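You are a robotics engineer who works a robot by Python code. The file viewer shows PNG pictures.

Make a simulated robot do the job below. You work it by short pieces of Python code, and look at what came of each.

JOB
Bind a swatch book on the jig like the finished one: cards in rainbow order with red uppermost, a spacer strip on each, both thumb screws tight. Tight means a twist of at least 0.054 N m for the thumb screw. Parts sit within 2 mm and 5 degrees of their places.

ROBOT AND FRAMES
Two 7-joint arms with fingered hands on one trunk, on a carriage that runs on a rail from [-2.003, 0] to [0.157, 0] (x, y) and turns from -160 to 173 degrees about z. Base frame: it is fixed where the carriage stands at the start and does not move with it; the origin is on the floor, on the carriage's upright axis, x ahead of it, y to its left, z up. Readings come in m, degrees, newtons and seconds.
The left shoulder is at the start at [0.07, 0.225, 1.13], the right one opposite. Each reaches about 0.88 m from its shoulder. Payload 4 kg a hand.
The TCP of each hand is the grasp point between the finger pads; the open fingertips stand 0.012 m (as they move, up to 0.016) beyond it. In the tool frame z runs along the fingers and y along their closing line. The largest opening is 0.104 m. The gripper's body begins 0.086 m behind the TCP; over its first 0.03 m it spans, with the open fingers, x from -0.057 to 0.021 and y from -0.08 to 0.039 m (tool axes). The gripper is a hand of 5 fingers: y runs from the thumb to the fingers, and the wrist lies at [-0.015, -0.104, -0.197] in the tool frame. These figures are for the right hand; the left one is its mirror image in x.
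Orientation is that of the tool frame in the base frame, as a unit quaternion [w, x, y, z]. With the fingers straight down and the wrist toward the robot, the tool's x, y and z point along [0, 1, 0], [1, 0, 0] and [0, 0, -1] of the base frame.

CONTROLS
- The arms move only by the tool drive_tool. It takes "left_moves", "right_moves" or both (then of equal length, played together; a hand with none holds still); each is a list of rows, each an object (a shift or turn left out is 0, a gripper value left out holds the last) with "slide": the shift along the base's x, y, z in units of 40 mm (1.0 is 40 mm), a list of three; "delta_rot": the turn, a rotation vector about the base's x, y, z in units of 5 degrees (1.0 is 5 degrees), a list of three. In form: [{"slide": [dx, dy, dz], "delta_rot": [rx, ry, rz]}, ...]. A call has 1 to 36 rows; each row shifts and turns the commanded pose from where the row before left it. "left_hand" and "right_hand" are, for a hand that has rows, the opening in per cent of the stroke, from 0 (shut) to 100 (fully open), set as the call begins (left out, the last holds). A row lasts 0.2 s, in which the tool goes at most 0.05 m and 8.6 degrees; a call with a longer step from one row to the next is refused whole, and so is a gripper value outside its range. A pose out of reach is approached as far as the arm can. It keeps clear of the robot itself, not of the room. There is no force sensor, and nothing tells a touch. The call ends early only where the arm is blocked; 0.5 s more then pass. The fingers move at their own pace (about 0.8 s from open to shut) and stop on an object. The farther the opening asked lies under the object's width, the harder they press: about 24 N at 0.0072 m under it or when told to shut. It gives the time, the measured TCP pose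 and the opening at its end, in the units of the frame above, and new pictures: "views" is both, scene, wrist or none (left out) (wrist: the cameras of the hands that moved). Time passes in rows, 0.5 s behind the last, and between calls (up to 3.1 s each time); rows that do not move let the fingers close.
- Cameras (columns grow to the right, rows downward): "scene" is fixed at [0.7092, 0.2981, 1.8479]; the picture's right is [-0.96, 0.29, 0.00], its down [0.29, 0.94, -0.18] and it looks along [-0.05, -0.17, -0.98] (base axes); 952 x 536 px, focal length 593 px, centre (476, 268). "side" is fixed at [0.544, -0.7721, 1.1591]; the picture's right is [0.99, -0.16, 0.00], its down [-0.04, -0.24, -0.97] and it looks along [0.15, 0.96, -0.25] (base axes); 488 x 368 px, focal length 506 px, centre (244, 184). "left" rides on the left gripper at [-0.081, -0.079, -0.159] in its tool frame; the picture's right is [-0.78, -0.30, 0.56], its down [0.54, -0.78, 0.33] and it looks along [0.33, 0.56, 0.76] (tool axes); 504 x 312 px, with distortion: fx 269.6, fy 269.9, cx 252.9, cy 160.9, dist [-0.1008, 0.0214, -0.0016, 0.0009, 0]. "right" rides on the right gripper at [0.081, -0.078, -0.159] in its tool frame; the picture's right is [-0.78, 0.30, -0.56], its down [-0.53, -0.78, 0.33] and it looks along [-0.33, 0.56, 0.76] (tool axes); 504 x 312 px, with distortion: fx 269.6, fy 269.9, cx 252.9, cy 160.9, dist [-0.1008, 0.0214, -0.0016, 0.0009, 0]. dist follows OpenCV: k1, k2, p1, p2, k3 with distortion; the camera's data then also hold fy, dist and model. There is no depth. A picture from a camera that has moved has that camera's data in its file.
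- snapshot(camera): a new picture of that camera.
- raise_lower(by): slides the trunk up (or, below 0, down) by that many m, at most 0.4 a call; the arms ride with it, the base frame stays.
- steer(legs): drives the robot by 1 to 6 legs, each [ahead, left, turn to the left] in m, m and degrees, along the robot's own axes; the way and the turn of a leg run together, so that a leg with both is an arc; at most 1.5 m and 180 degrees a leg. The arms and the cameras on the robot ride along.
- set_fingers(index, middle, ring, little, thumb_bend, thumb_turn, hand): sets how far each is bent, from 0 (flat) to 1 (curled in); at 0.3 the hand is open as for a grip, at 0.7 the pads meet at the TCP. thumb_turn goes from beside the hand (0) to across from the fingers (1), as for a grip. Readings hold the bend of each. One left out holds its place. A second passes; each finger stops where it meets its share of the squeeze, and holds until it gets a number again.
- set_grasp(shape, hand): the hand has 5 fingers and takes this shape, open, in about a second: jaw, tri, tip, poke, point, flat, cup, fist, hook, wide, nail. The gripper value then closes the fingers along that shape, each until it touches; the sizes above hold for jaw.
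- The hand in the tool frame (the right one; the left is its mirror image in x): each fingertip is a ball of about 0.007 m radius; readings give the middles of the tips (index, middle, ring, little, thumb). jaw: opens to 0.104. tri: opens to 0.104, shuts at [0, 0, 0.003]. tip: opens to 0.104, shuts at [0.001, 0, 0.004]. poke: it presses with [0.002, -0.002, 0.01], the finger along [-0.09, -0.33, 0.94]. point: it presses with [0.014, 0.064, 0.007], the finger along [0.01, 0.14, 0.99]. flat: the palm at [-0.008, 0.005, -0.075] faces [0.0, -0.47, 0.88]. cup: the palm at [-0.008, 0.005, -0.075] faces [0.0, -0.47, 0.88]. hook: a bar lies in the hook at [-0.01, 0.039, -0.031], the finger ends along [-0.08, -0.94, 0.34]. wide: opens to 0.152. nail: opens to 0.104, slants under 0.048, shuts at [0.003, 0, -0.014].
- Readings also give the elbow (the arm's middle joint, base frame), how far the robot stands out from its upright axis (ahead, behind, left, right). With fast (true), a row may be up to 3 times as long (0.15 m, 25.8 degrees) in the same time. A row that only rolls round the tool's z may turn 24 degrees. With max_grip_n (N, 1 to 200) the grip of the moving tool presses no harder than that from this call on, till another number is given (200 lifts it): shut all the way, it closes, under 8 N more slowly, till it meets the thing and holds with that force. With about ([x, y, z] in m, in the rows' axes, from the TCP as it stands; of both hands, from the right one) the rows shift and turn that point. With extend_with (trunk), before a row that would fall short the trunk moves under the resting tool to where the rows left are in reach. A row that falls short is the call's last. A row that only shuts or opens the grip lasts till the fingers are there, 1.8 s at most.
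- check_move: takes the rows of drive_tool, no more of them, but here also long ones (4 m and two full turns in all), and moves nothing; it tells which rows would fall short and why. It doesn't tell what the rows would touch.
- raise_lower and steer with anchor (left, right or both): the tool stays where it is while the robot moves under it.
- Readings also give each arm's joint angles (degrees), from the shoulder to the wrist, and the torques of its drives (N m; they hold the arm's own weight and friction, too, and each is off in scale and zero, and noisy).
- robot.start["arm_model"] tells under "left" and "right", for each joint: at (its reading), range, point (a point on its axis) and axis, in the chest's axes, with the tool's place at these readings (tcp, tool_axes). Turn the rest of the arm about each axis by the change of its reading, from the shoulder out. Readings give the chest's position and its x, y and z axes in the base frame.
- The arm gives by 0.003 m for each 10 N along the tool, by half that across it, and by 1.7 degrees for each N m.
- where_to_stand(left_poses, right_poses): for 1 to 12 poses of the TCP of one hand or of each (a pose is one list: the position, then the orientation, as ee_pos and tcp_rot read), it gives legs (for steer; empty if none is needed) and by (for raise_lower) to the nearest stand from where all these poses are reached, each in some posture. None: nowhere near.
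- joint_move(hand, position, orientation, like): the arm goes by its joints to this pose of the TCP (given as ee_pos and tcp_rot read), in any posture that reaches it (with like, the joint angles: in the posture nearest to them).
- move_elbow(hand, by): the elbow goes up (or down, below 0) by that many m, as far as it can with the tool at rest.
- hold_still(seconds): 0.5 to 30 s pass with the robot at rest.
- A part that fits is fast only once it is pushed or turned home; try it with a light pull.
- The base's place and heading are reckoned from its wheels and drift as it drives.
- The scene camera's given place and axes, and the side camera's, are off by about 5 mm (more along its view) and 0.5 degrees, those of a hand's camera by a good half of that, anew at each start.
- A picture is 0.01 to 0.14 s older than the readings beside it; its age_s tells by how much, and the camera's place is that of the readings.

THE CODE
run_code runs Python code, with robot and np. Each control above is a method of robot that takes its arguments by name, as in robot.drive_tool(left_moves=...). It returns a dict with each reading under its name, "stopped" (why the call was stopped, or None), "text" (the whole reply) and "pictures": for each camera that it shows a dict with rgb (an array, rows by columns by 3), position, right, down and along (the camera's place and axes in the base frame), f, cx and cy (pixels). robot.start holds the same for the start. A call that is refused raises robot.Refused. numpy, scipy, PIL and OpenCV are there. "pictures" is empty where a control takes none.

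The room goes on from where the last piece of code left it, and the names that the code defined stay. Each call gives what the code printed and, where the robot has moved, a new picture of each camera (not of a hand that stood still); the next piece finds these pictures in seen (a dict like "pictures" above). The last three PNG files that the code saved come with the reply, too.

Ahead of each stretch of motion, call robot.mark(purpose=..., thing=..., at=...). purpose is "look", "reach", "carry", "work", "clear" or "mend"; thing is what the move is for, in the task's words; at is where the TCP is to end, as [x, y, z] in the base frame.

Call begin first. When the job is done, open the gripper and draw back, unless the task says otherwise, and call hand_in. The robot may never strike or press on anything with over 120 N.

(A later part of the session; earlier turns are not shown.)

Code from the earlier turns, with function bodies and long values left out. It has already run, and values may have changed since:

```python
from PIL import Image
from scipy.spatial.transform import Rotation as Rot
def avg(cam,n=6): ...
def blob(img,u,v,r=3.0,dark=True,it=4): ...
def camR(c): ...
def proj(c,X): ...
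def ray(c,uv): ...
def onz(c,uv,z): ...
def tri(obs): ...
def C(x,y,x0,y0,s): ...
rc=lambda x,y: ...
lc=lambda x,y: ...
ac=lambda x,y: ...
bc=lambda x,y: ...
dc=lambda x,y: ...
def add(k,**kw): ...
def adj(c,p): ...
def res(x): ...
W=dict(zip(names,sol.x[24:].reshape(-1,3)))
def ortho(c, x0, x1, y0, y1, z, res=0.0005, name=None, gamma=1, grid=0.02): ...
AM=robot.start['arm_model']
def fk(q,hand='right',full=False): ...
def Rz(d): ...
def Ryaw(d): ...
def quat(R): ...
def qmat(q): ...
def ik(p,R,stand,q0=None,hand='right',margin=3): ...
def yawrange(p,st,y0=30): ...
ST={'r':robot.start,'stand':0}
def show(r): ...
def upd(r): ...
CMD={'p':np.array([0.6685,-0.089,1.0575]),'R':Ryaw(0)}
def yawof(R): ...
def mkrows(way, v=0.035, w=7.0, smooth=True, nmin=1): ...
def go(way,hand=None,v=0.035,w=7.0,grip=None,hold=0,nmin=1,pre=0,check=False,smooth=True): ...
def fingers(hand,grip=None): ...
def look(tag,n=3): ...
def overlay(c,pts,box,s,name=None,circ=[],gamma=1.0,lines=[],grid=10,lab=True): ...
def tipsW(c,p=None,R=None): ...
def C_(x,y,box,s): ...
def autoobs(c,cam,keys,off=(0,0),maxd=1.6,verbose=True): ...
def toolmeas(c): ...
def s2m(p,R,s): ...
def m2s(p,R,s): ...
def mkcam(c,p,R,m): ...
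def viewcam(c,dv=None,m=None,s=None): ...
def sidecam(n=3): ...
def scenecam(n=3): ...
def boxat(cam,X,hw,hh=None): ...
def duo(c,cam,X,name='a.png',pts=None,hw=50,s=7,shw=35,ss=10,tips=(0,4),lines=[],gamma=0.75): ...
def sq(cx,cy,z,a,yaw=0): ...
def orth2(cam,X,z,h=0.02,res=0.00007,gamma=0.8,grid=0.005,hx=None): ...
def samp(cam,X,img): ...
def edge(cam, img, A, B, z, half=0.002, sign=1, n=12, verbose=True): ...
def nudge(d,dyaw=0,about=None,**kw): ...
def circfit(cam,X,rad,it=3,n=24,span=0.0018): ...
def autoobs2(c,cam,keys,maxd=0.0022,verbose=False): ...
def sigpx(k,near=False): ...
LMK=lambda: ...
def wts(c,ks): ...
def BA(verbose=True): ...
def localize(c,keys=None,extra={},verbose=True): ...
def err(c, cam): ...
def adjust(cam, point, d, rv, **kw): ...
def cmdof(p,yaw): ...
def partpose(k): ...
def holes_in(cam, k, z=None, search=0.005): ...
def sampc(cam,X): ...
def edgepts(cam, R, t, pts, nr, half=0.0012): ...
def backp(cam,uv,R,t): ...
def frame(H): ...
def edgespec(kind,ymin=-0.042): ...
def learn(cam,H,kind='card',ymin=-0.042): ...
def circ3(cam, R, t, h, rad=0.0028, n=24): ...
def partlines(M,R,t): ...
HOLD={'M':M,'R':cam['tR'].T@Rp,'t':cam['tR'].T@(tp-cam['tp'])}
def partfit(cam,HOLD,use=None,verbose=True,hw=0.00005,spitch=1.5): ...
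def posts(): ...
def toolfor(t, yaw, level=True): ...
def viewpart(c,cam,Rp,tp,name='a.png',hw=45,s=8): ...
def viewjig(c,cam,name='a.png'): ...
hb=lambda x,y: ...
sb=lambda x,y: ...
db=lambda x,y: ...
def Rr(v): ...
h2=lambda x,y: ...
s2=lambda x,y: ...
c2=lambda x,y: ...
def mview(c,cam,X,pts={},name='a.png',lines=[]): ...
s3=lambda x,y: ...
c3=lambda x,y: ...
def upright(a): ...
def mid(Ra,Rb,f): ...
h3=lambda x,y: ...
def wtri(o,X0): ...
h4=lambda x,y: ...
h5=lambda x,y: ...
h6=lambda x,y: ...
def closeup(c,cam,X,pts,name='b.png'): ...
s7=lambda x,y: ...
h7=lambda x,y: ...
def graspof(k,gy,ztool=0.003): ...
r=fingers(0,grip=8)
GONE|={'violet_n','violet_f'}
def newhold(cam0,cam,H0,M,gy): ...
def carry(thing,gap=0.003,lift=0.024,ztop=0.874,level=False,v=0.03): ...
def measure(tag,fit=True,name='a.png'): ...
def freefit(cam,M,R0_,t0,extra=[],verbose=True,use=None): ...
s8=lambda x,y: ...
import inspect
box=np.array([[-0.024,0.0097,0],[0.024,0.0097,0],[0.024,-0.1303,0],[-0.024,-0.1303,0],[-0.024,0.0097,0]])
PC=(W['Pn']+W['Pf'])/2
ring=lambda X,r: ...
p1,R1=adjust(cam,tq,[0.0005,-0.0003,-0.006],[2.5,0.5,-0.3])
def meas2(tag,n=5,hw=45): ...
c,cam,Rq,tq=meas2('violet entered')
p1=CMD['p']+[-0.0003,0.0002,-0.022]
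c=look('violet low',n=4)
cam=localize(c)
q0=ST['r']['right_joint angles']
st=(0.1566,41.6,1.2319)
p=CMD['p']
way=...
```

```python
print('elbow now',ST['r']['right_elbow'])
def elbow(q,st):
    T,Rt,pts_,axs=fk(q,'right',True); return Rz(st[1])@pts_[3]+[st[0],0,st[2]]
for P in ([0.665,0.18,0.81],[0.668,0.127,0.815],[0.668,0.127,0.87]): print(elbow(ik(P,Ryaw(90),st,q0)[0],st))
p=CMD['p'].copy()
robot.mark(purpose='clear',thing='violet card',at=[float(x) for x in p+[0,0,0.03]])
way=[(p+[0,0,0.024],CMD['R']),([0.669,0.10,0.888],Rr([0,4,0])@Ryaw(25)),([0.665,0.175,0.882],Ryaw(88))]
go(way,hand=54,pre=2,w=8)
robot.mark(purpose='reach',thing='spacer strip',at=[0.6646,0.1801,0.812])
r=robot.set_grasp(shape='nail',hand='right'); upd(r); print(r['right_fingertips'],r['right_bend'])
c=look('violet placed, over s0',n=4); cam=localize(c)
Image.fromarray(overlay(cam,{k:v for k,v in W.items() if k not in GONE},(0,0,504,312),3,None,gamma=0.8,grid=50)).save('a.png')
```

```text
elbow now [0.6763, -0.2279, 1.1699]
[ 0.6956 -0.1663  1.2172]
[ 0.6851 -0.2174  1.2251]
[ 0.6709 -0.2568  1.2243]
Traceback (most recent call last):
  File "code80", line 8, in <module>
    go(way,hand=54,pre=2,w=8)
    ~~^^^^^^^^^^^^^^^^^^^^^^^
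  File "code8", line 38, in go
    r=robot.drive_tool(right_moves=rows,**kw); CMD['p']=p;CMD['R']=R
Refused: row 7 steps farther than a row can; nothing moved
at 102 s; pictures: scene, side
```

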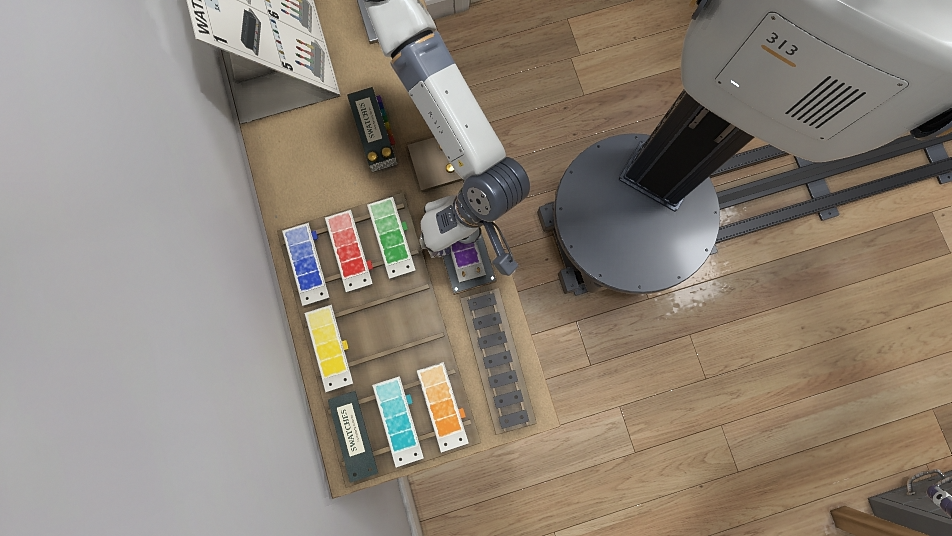

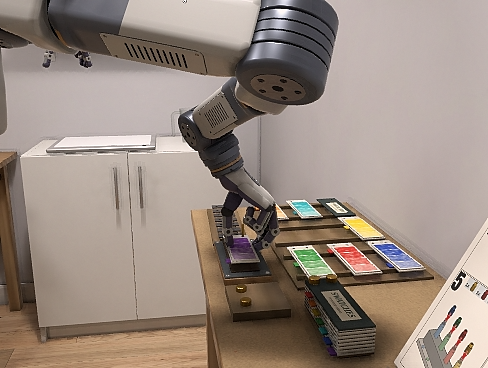

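```python
robot.mark(purpose='clear',thing='violet card',at=[0.665,0.175,0.882])
go(way,hand=54,pre=2,w=7.2)
robot.mark(purpose='reach',thing='spacer strip',at=[0.6646,0.1801,0.812])
r=robot.set_grasp(shape='nail',hand='right'); upd(r); print(r['right_fingertips'],r['right_bend'])
c=look('violet placed, over s0',n=4); cam=localize(c)
Image.fromarray(overlay(cam,{k:v for k,v in W.items() if k not in GONE},(0,0,504,312),3,None,gamma=0.8,grid=50)).save('a.png')
```

```text
t 107.3 stop None p [0.6665 0.1757 0.8825] yaw 87.82 tilt 0.00 0.11 w 0.056 q [90.4, 60.7, -118.0, 112.3, 69.2, -28.0, 14.9] chest [0.1575, -0.0004, 1.2287]
   rows 19 meas-cmd mm [1.5 0.7 0.5]
t 108.2 stop None p [0.6664 0.1755 0.883 ] yaw 87.82 tilt 0.00 0.11 w 0.0926 q [90.4, 60.8, -118.0, 112.4, 69.0, -28.1, 15.0] chest [0.1575, -0.0004, 1.2287]
[[0.0005, 0.055, 0.0023], [-0.0089, -0.004, -0.0449], [-0.0253, -0.0069, -0.0551], [-0.0366, -0.0082, -0.0627], [-0.0009, -0.0596, 0.002]] [0.32, 0.92, 0.95, 0.96, 0.36, 0.98]
look 49 violet placed, over s0
 loc violet placed, over s0 j_ln s0_f s0_n s1_f s1_n s2_f s2_n s3_f s3_n s4_f s4_n rms 0.06
   tcp(map) [0.6647 0.176  0.8817] true-cmd [-0.3  1.1 -0.3] [ 0.03  0.06 -0.14]
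at 109 s; pictures: scene, right, side, a.png
```

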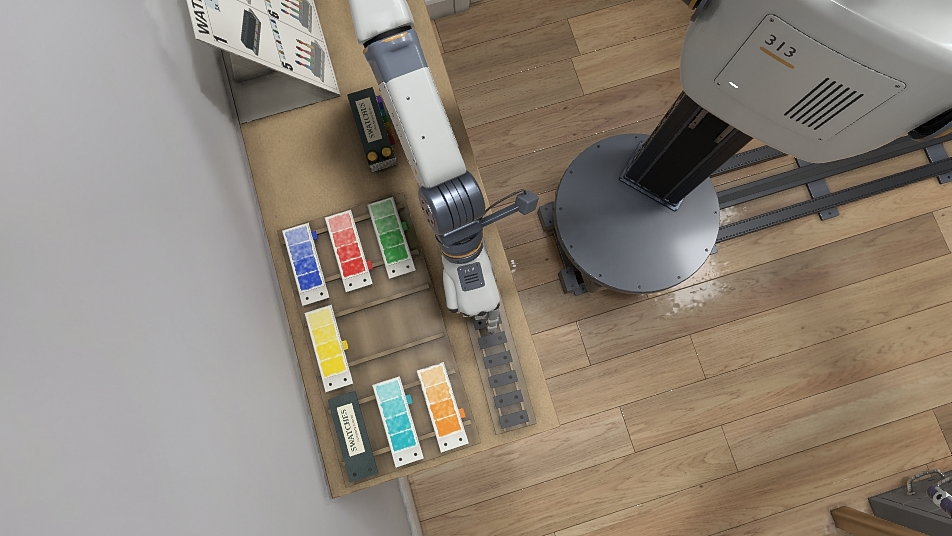

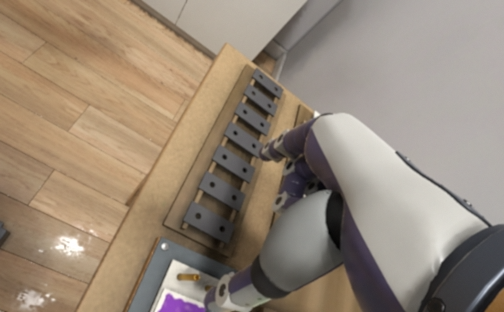

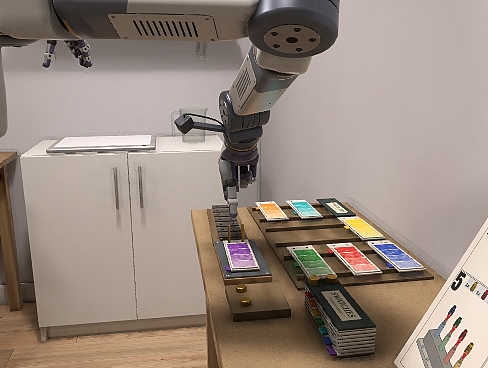

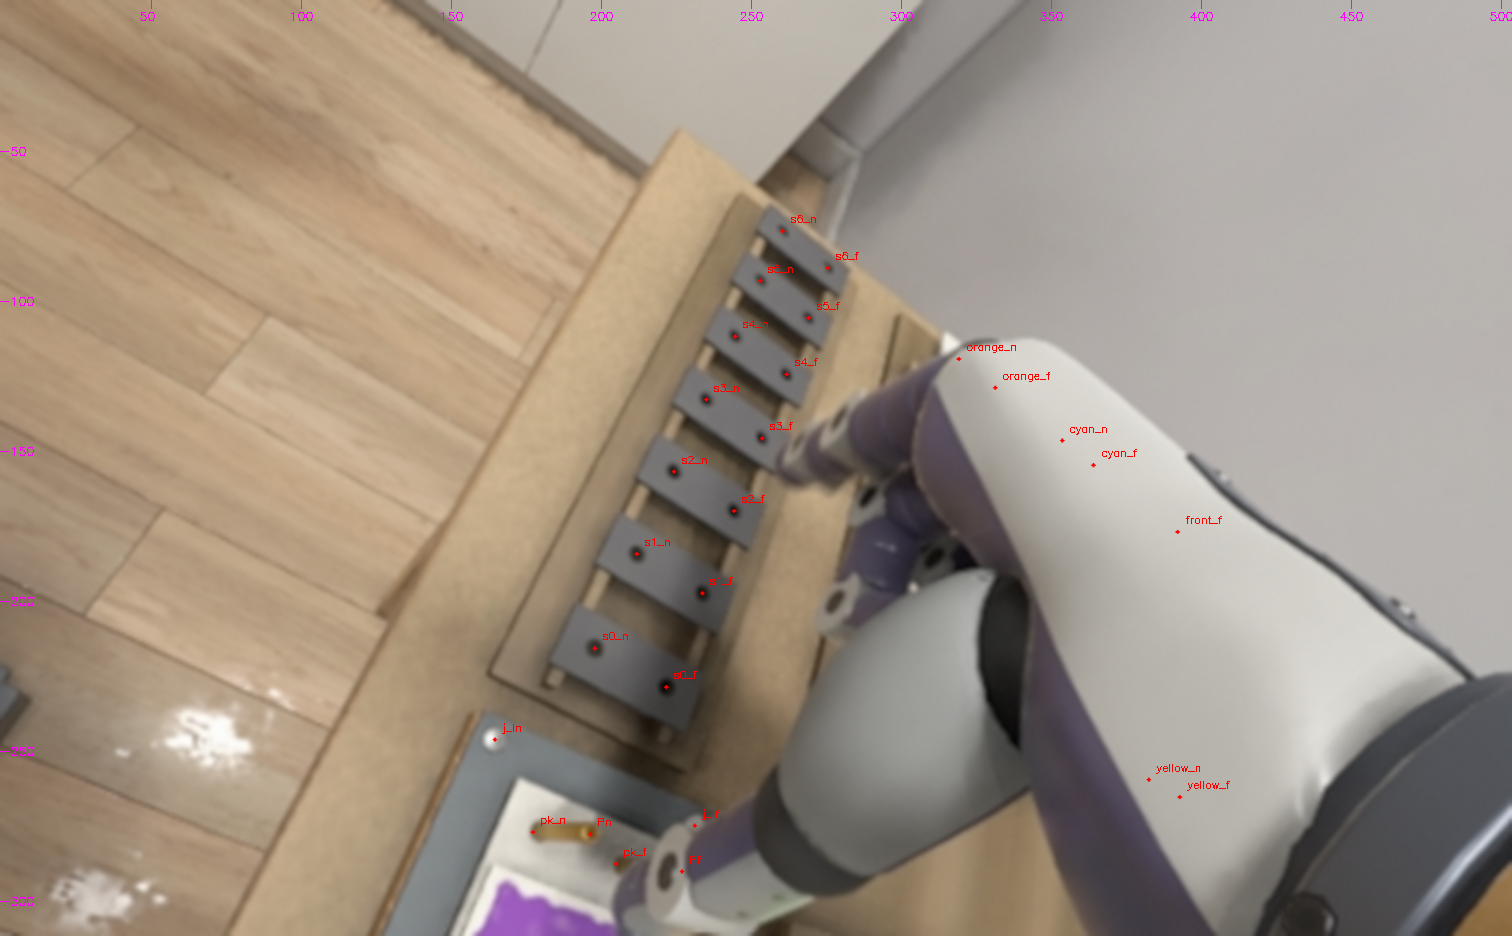

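```python
sd=sidecam(5); Image.fromarray(overlay(sd,{k:W[k] for k in('Pn','Pf')},(205,205,280,285),11,None,gamma=0.7)).save('b.png')
H=holes_in(cam,'s0'); hc=H.mean(0); yw=np.degrees(np.arctan2(*(H[1]-H[0])[[1,0]]))
Ms=learn(cam,H,kind='spacer')
p1,R1=cmdof([hc[0]+0.002,hc[1]-0.0008,0.836],90+yw)
go((p1,R1),hand=29,nmin=5)
print(ST['r']['right_fingertips'],ST['r']['right_bend'])
c=look('hover s0',n=5); cam=localize(c)
T=tipsW(c,cam['tp'],cam['tR']); circ=[(T[i],0.007) for i in (0,1,4)]
Image.fromarray(overlay(cam,{k:v for k,v in W.items() if k not in GONE},(170,130,310,280),7,None,circ,gamma=0.7,grid=20)).save('a.png')
```

```text
hole [0.6516 0.1806 0.8164] r 2.65 e 0.03 con 4.9
   hole [0.6778 0.1797 0.8164] r 2.66 e 0.07 con 3.1
   spacing 26.19 yaw -1.91
   edge left 10.10 mm slope 1.05 deg rms 0.22
   edge right -10.03 mm slope -0.03 deg rms 0.18
t 113.3 stop None p [0.668  0.181  0.8358] yaw 88.40 tilt 0.12 0.23 w 0.0332 q [84.0, 57.5, -117.8, 107.2, 64.6, -23.7, 16.5] chest [0.1575, -0.0005, 1.2287]
   rows 5 meas-cmd mm [ 1.2569  1.5815 -0.2   ]
[[0.002, 0.0227, -0.015], [-0.0091, -0.0024, -0.0474], [-0.0238, -0.0071, -0.0553], [-0.0366, -0.0082, -0.0627], [0.0019, -0.0241, -0.0155]] [0.7, 0.93, 0.95, 0.96, 0.45, 1.0]
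look 50 hover s0
 loc hover s0 front_f j_ln orange_f orange_n s0_f s0_n s1_f s1_n s2_n s3_f s3_n s4_f s5_f s5_n rms 0.15
   tcp(map) [0.6663 0.1805 0.8366] true-cmd [-0.5  1.2  0.6] [-0.08  0.06  0.18]
at 113 s; pictures: scene, right, side, b.png, a.png
```

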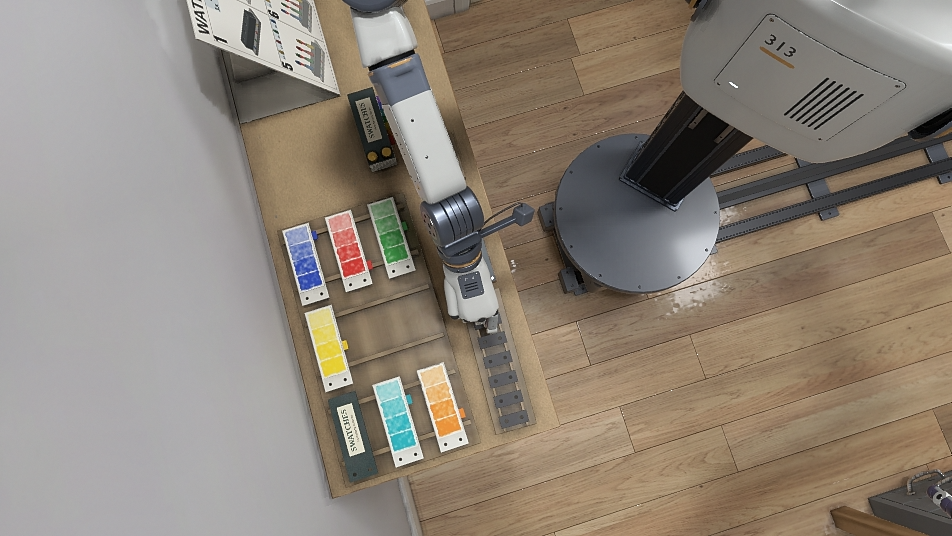

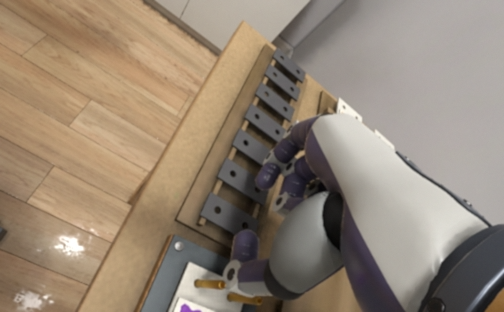

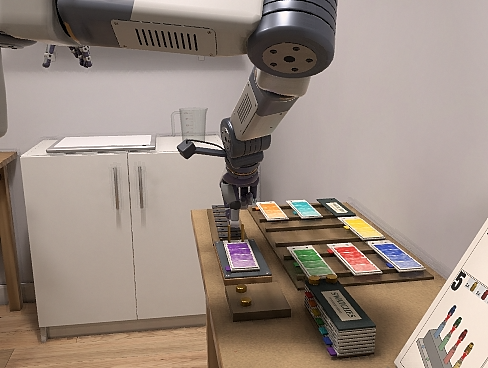

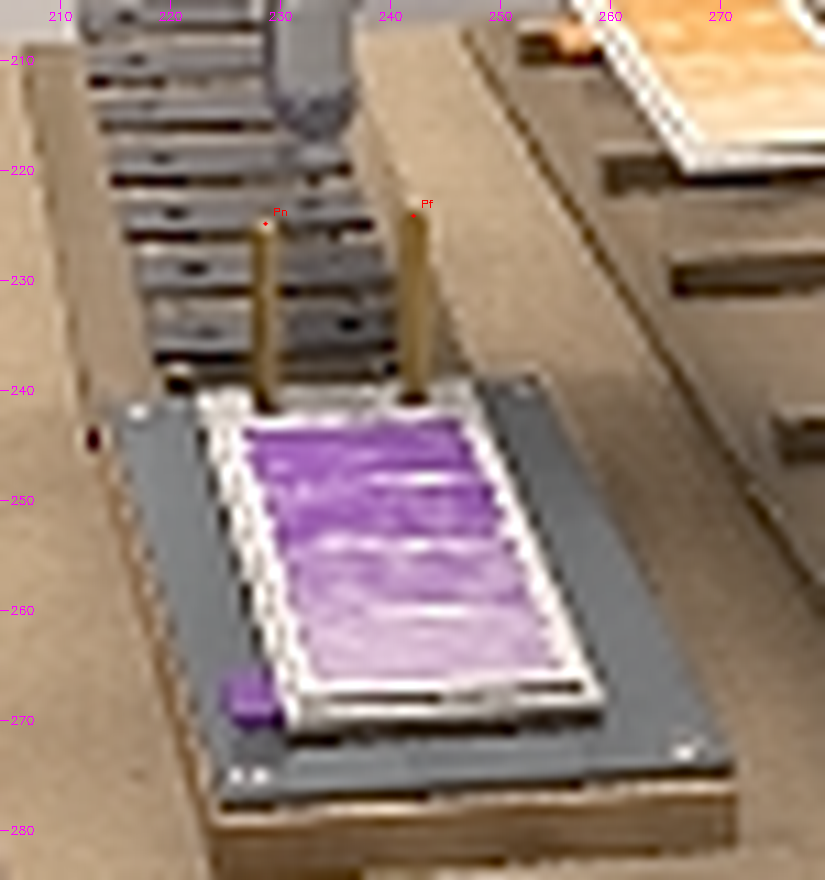

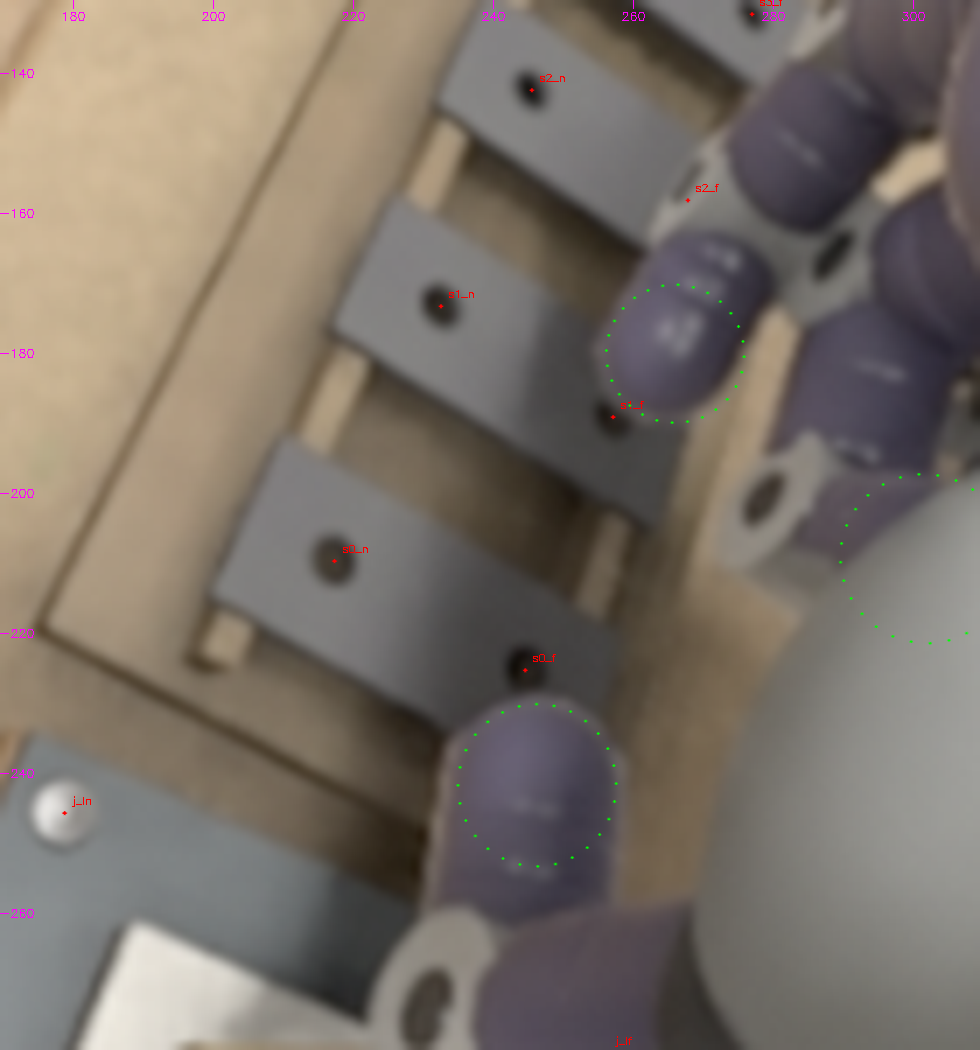

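```python
sd=sidecam(10); pts={k:W[k] for k in('Pn','Pf')}
Image.fromarray(overlay(sd,pts,(205,165,275,245),13,None,circ,gamma=0.6,grid=5)).save('b.png')
Image.fromarray(overlay(cam,pts,(180,200,340,312),8,None,circ,gamma=0.7,grid=10)).save('a.png')
```

```text
at 113 s; pictures: b.png, a.png
```

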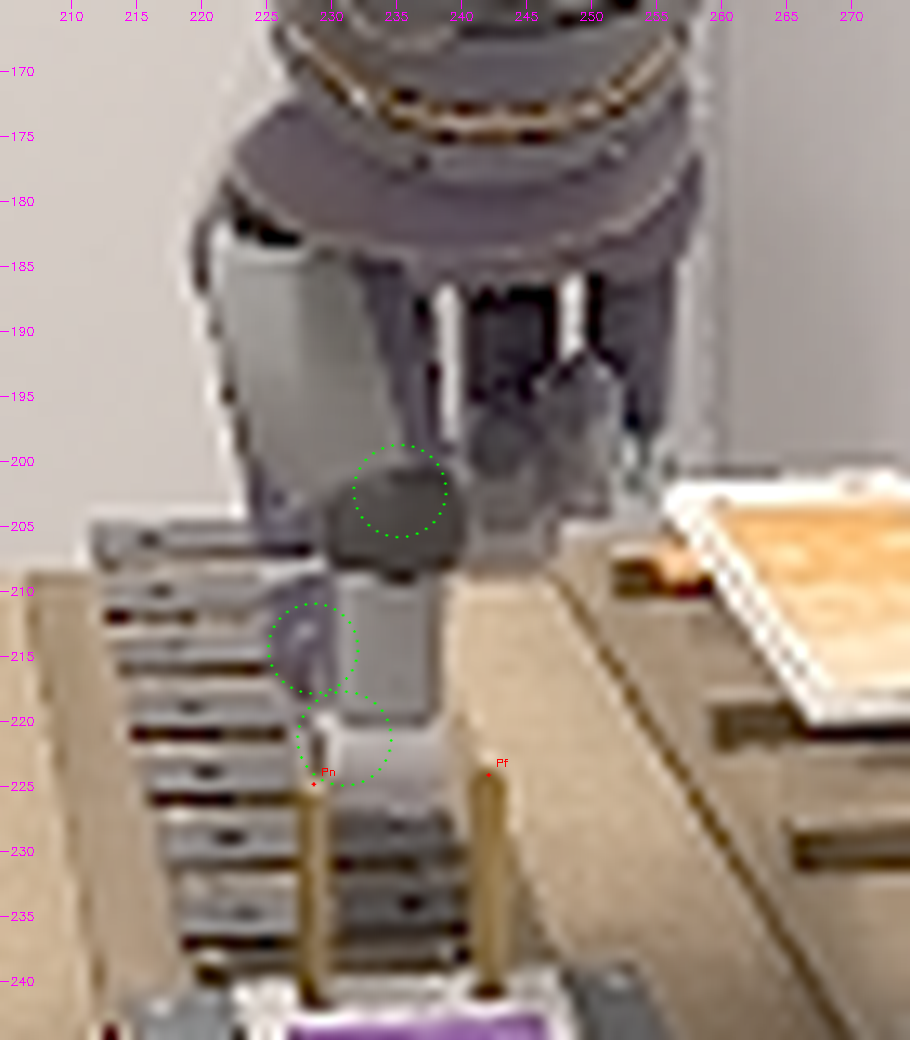

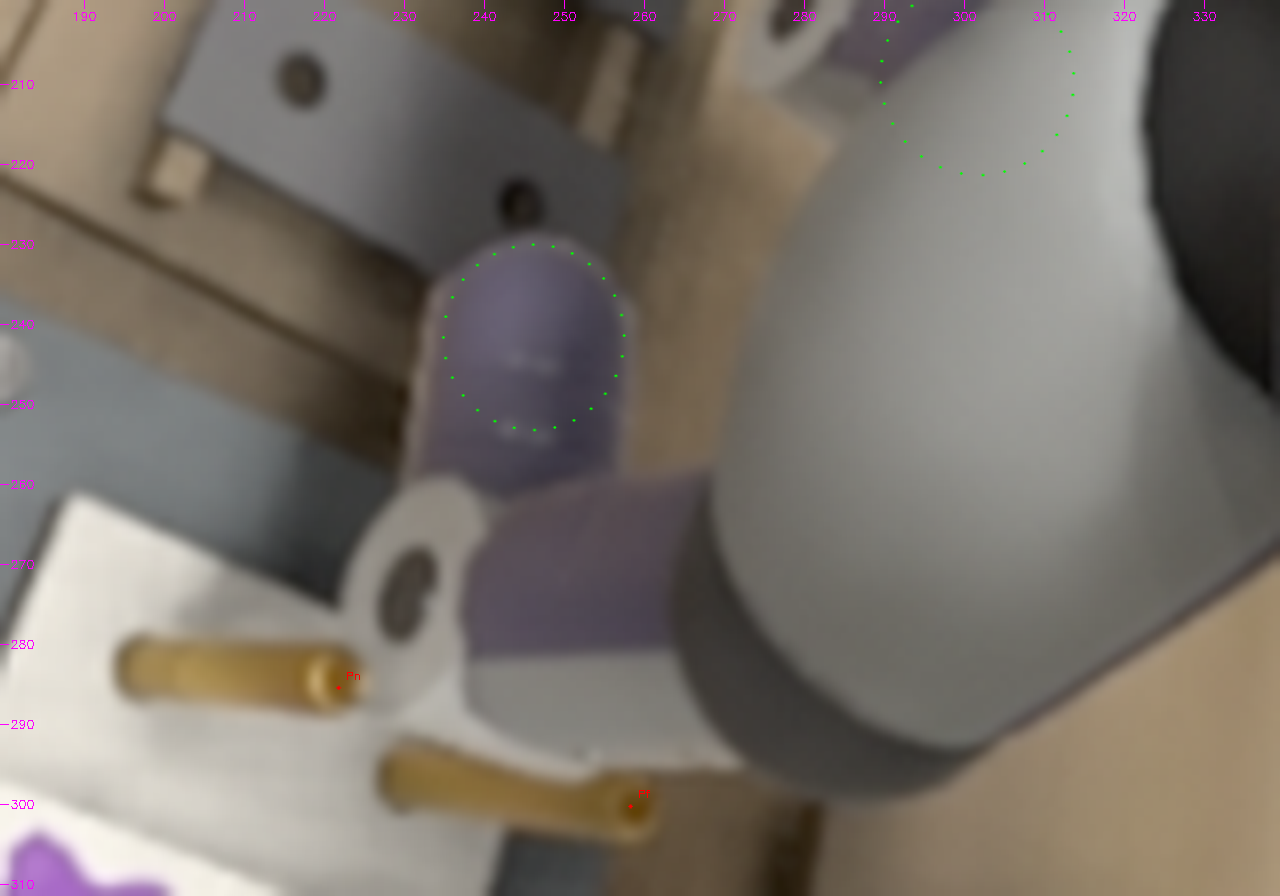

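```python
X=tri([cam,sd],[np.array([230.5,274.0]),np.array([228.9,222.0])]) if 'cams' in inspect.signature(tri).parameters else None
print(X)
def totool(X,cam): return cam['tR'].T@(np.array(X)-cam['tp'])
def onplane_x(cam,uv,x):
    d=ray(cam,np.array([uv],float))[0]@cam['tR']; o=totool(cam['position'],cam); return o+d*(x-o[0])/d[0]
for x in (0.009,0.010,0.011): print('thumb IP pin',onplane_x(cam,(230.5,274),x),proj(sd,cam['tp']+cam['tR']@onplane_x(cam,(230.5,274),x)))
for x in (0.009,0.010,0.011): print('index DIP pin',onplane_x(cam,(267.5,156),x))
for x in (-0.002,-0.001,0.0): print('middle DIP pin',onplane_x(cam,(279,201),x), 'PIP',onplane_x(cam,(289,166),x))
Image.fromarray(overlay(cam,{},(225,140,305,270),10,None,[],gamma=0.6,grid=10)).save('a.png')
```

```text
None
thumb IP pin [ 0.009  -0.0473 -0.0232] [[228.4897 221.4308]]
thumb IP pin [ 0.01   -0.0477 -0.0251] [[227.9737 220.5496]]
thumb IP pin [ 0.011  -0.0481 -0.027 ] [[227.4568 219.6665]]
index DIP pin [ 0.009   0.0382 -0.0189]
index DIP pin [ 0.01    0.0367 -0.0209]
index DIP pin [ 0.011   0.0351 -0.0229]
middle DIP pin [-0.002   0.0031 -0.0326] PIP [-0.002   0.0308 -0.0328]
middle DIP pin [-0.001   0.0021 -0.0342] PIP [-0.001   0.0295 -0.0344]
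middle DIP pin [ 0.      0.0012 -0.0357] PIP [-0.      0.0282 -0.0359]
at 113 s; pictures: a.png
```

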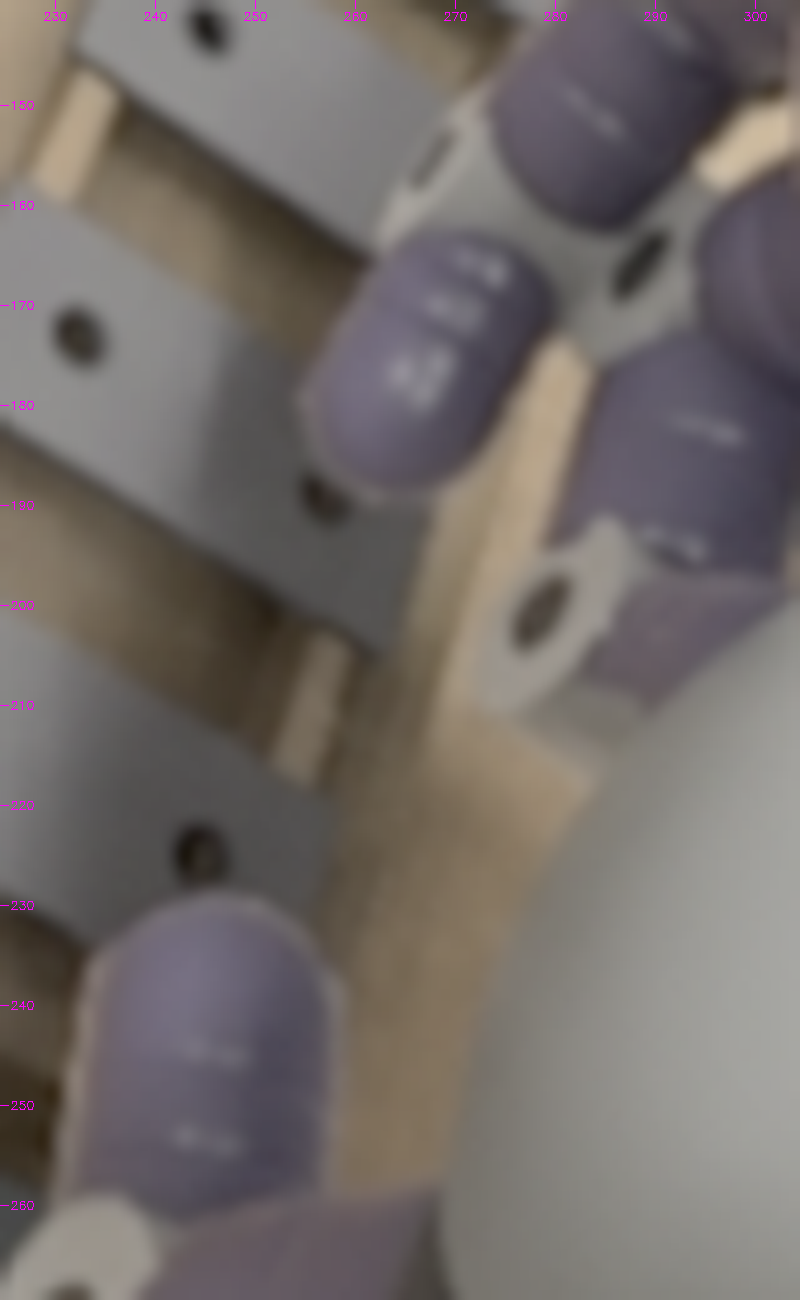

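```python
c2=dict(cam); c2['rgb']=avg('right',20)['rgb']; c2.pop('spl',None)
a=overlay(c2,{},(225,222,265,262),22,None,[],gamma=0.7,grid=5); b=overlay(c2,{},(245,158,285,198),22,None,[],gamma=0.7,grid=5)
Image.fromarray(np.hstack([a,b])).save('a.png')
for hw in (0.005,0.006,0.007,0.008):
    print(hw,onplane_x(cam,(233.7,236),0.0019+hw),onplane_x(cam,(258.3,238.5),0.0019-hw))
```

```text
0.005 [ 0.0069 -0.0215 -0.0063] [-0.0031 -0.0202 -0.0199]
0.006 [ 0.0079 -0.0223 -0.0084] [-0.0041 -0.0196 -0.0182]
0.007 [ 0.0089 -0.023  -0.0105] [-0.0051 -0.0189 -0.0166]
0.008 [ 0.0099 -0.0238 -0.0126] [-0.0061 -0.0183 -0.0149]
at 113 s; pictures: a.png
```

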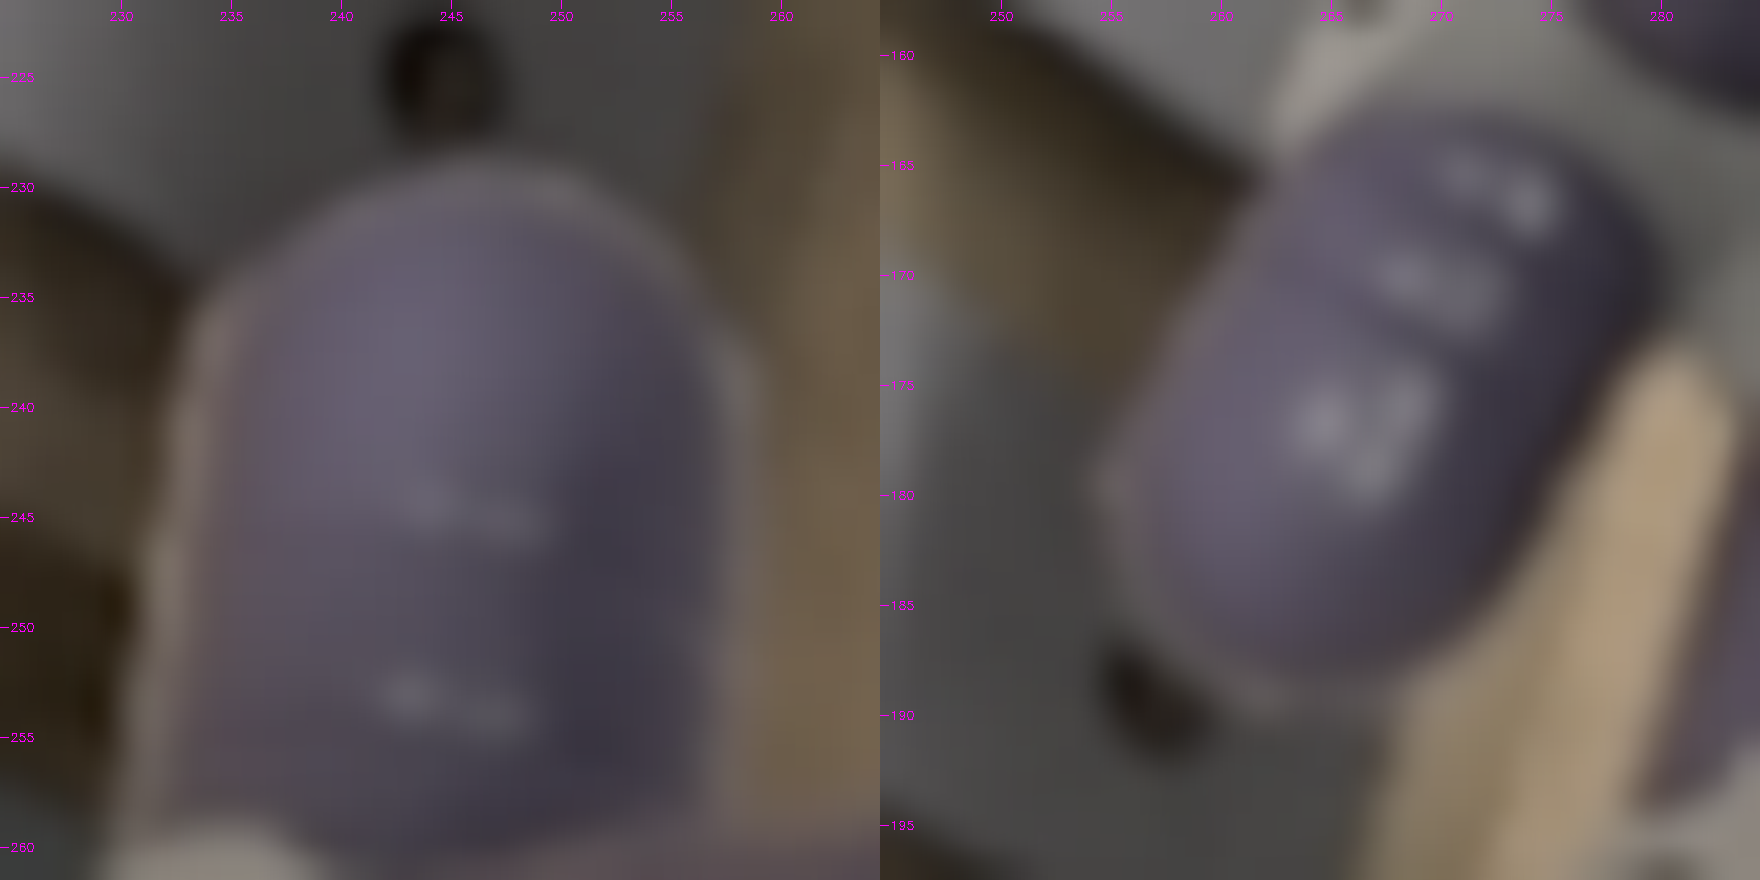

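```python
def onplane_y(c_,cam,uv,y):
    d=ray(c_,np.array([uv],float))[0]@cam['tR']; o=totool(c_['position'],cam); return o+d*(y-o[1])/d[1]
for nm,uv in dict(little_out=(256.3,197),little_low=(253,203.5),ring_low=(249,205),mid_low=(243,208.5)).items():
    print(nm,[np.round(onplane_y(sd,cam,uv,y),4).tolist() for y in (-0.005,0.01,0.025)])
Image.fromarray(overlay(sd,{},(228,175,268,215),22,None,[(T[i],0.007) for i in (1,2,3)],gamma=0.6,grid=5)).save('a.png')
```

```text
little_out [[-0.0507, -0.005, -0.0573], [-0.053, 0.01, -0.0531], [-0.0553, 0.025, -0.0489]]
little_low [[-0.0441, -0.005, -0.0442], [-0.0463, 0.01, -0.0398], [-0.0485, 0.025, -0.0354]]
ring_low [[-0.0361, -0.005, -0.0414], [-0.0382, 0.01, -0.037], [-0.0402, 0.025, -0.0325]]
mid_low [[-0.0241, -0.005, -0.0347], [-0.026, 0.01, -0.0301], [-0.0279, 0.025, -0.0256]]
at 113 s; pictures: a.png
```

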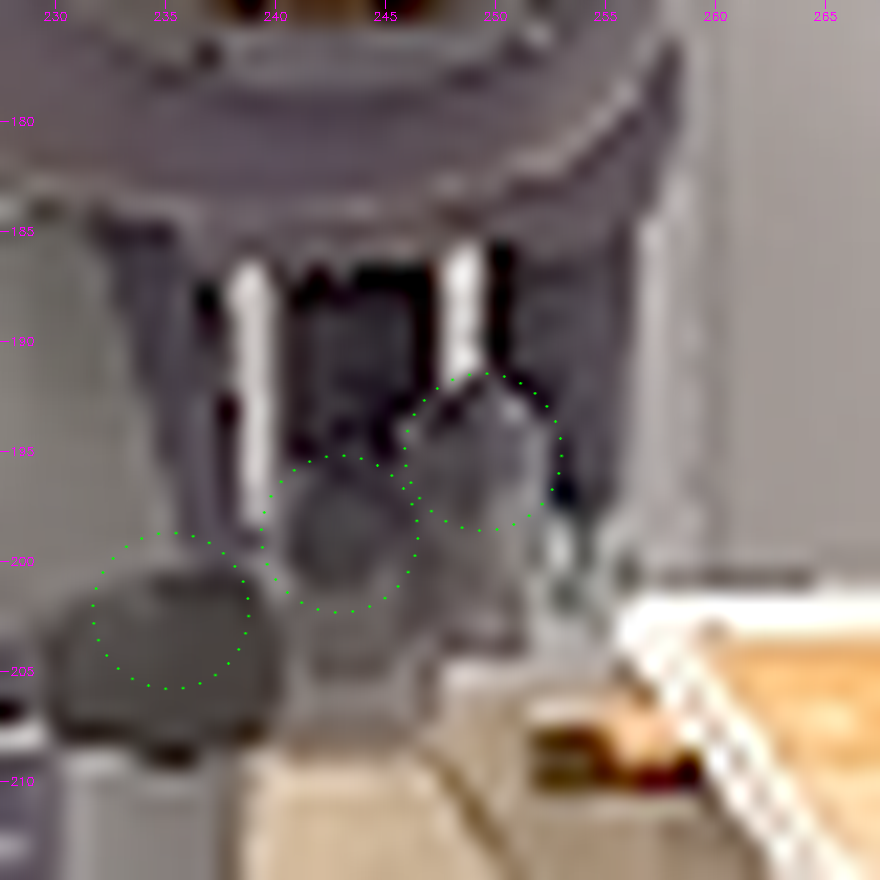

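```python
hc,yw=partpose('s1'); print(hc,yw)
p=CMD['p'].copy(); g=np.array([hc[0]+0.0005,hc[1]-0.003,0.808])
robot.mark(purpose='reach',thing='spacer strip',at=[float(x) for x in g])
go([(p+[0.001,0.014,0.007],CMD['R']),([g[0],g[1]-0.002,0.848],Ryaw(45))],w=7.2,v=0.012)
go([([g[0],g[1],0.843],Ryaw(15)),([g[0],g[1],0.829],Ryaw(yw))],w=7.2,hand=49)
print(ST['r']['right_fingertips'],ST['r']['right_bend'])
c=look('hover s1',n=5); cam=localize(c)
T=tipsW(c,cam['tp'],cam['tR']); circ=[(T[i],0.007) for i in (0,1,4)]
a=overlay(cam,{k:v for k,v in W.items() if k not in GONE},(170,130,320,290),6,None,circ,gamma=0.7,grid=20)
sd=sidecam(5); b=overlay(sd,{},(195,175,275,255),12,None,circ,gamma=0.6)
Image.fromarray(np.hstack([a,b])).save('a.png')
```

```text
[0.6657 0.2142 0.8164] -1.8150864254805104
t 116.3 stop None p [0.6656 0.2099 0.8492] yaw 44.97 tilt -0.02 0.26 w 0.0305 q [69.5, 51.1, -99.0, 114.1, 29.0, -60.8, 79.7] chest [0.1559, 0.0, 1.2297]
   rows 12 meas-cmd mm [-0.6473  0.7367  1.2   ]
t 118.3 stop None p [0.6668 0.2129 0.8305] yaw -1.78 tilt 0.08 0.24 w 0.0505 q [62.9, 36.6, -92.2, 105.8, 30.6, -95.5, 117.4] chest [0.157, 0.0003, 1.2294]
   rows 8 meas-cmd mm [0.5527 1.7367 1.5   ]
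[[-0.0002, 0.0322, -0.0127], [-0.0092, -0.0034, -0.0471], [-0.0252, -0.0067, -0.0547], [-0.0366, -0.0082, -0.0627], [0.0012, -0.0335, -0.0129]] [0.57, 0.93, 0.95, 0.96, 0.38, 1.0]
look 51 hover s1
 loc hover s1 blue_f blue_n red_f s0_f s0_n s1_f s1_n s2_f s2_n s3_f s3_n s4_f s4_n s5_f s5_n s6_f yellow_f yellow_n rms 0.11
   tcp(map) [0.666  0.2123 0.8299] true-cmd [-0.3  1.2  0.9] [0.22 0.06 0.04]
at 118 s; pictures: scene, right, side, a.png
```

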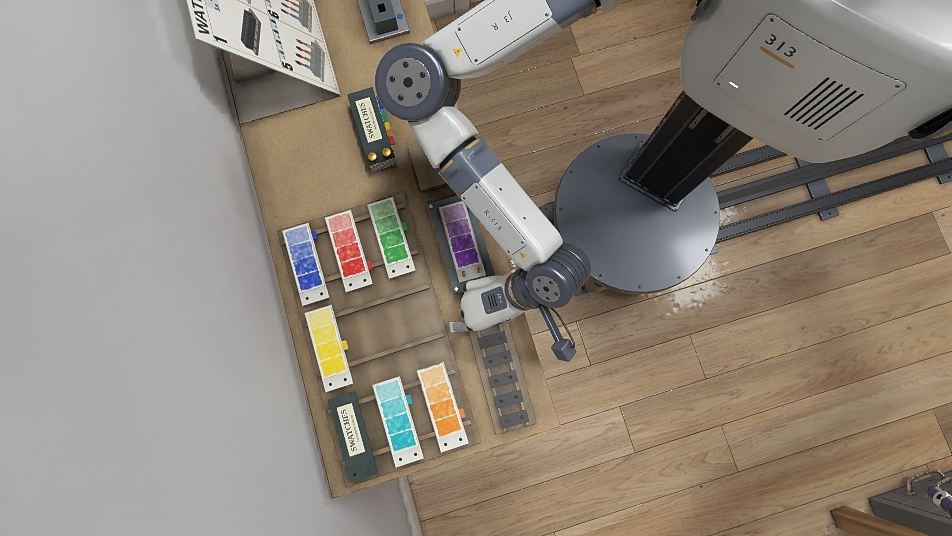

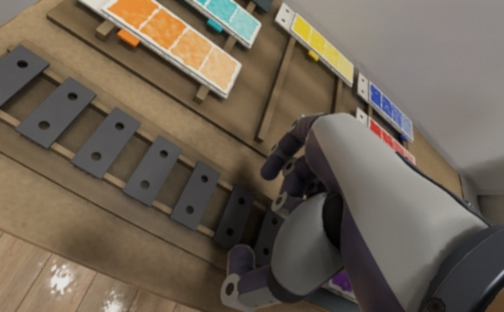

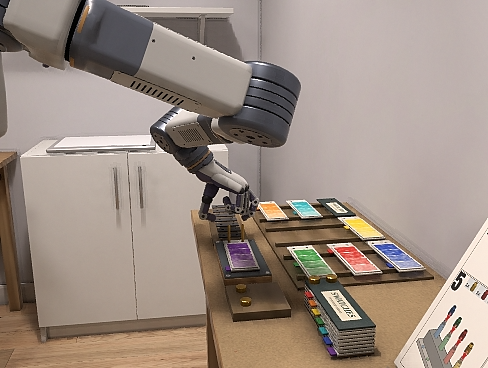

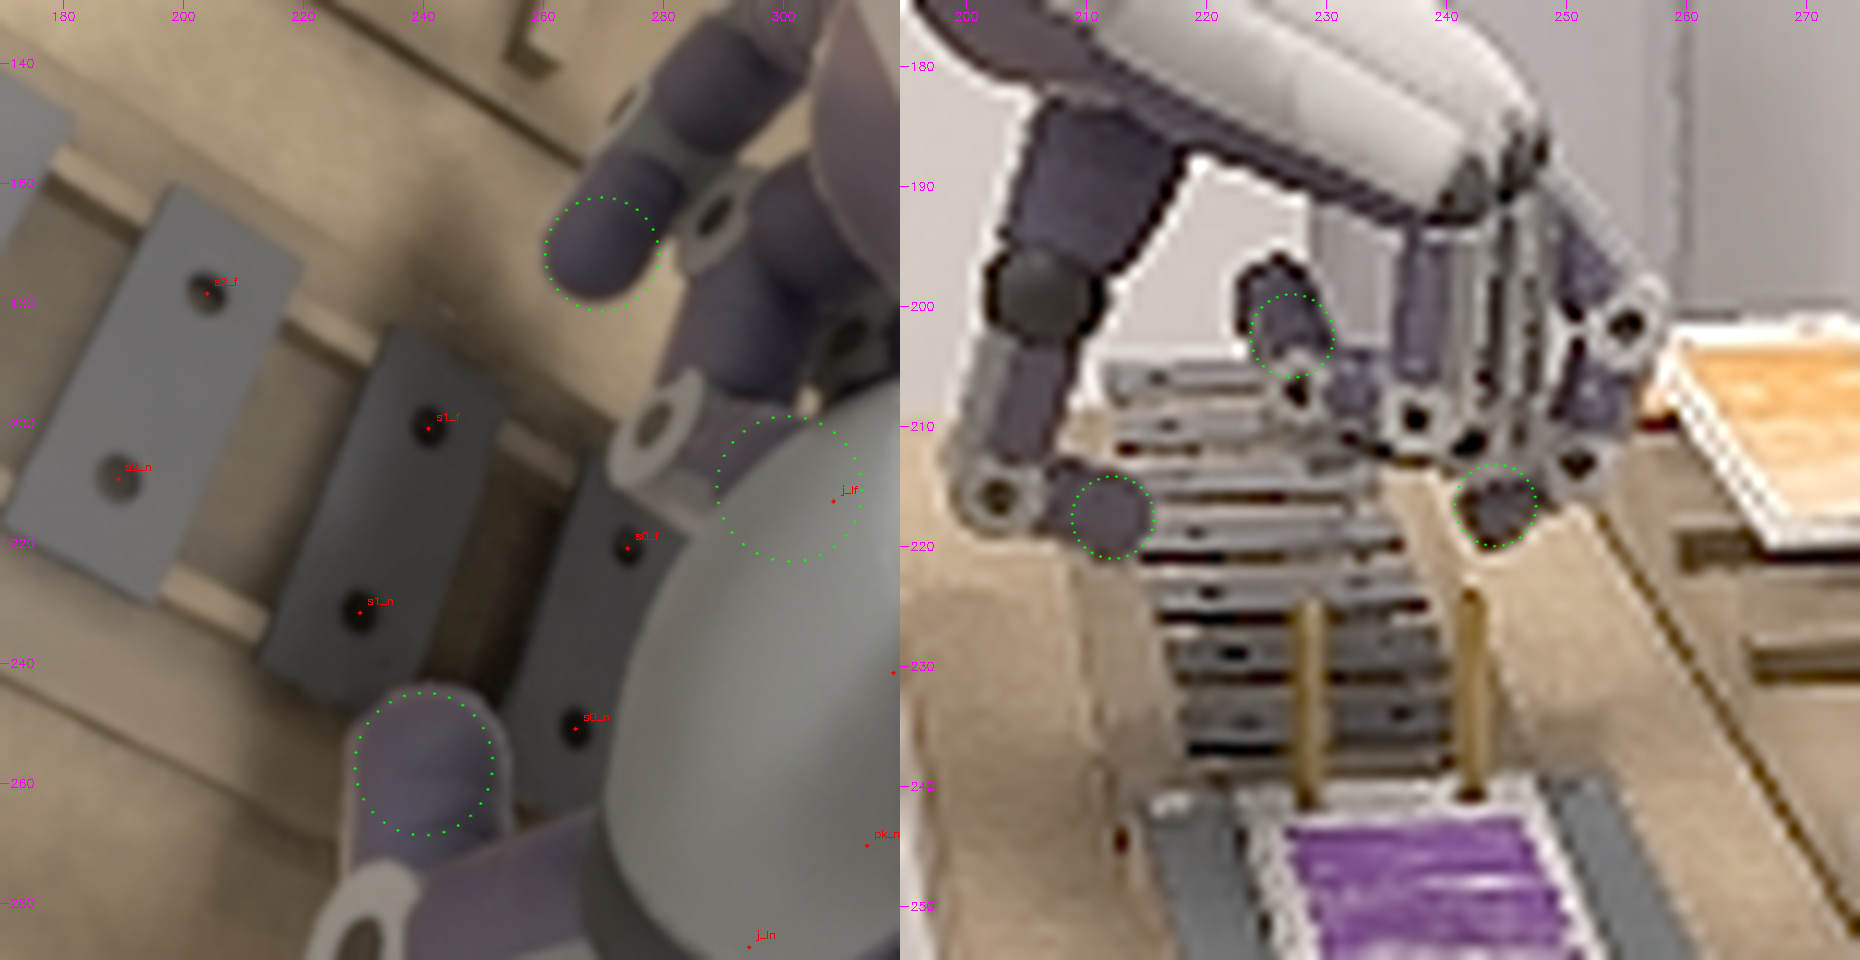

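```python
H0=holes_in(cam,'s1'); 
a=ortho(cam,0.625,0.71,0.19,0.30,0.8164,res=0.00014,gamma=0.6,grid=0.01); b=ortho(cam,0.625,0.71,0.19,0.30,0.8144,res=0.00014,gamma=0.6,grid=0.01)
Image.fromarray(np.hstack([a,b])).save('a.png')
```

```text
hole [0.6528 0.2146 0.8164] r 2.65 e 0.04 con 2.5
   hole [0.6789 0.2137 0.8164] r 2.71 e 0.04 con 2.7
   spacing 26.11 yaw -1.89
at 118 s; pictures: a.png
```

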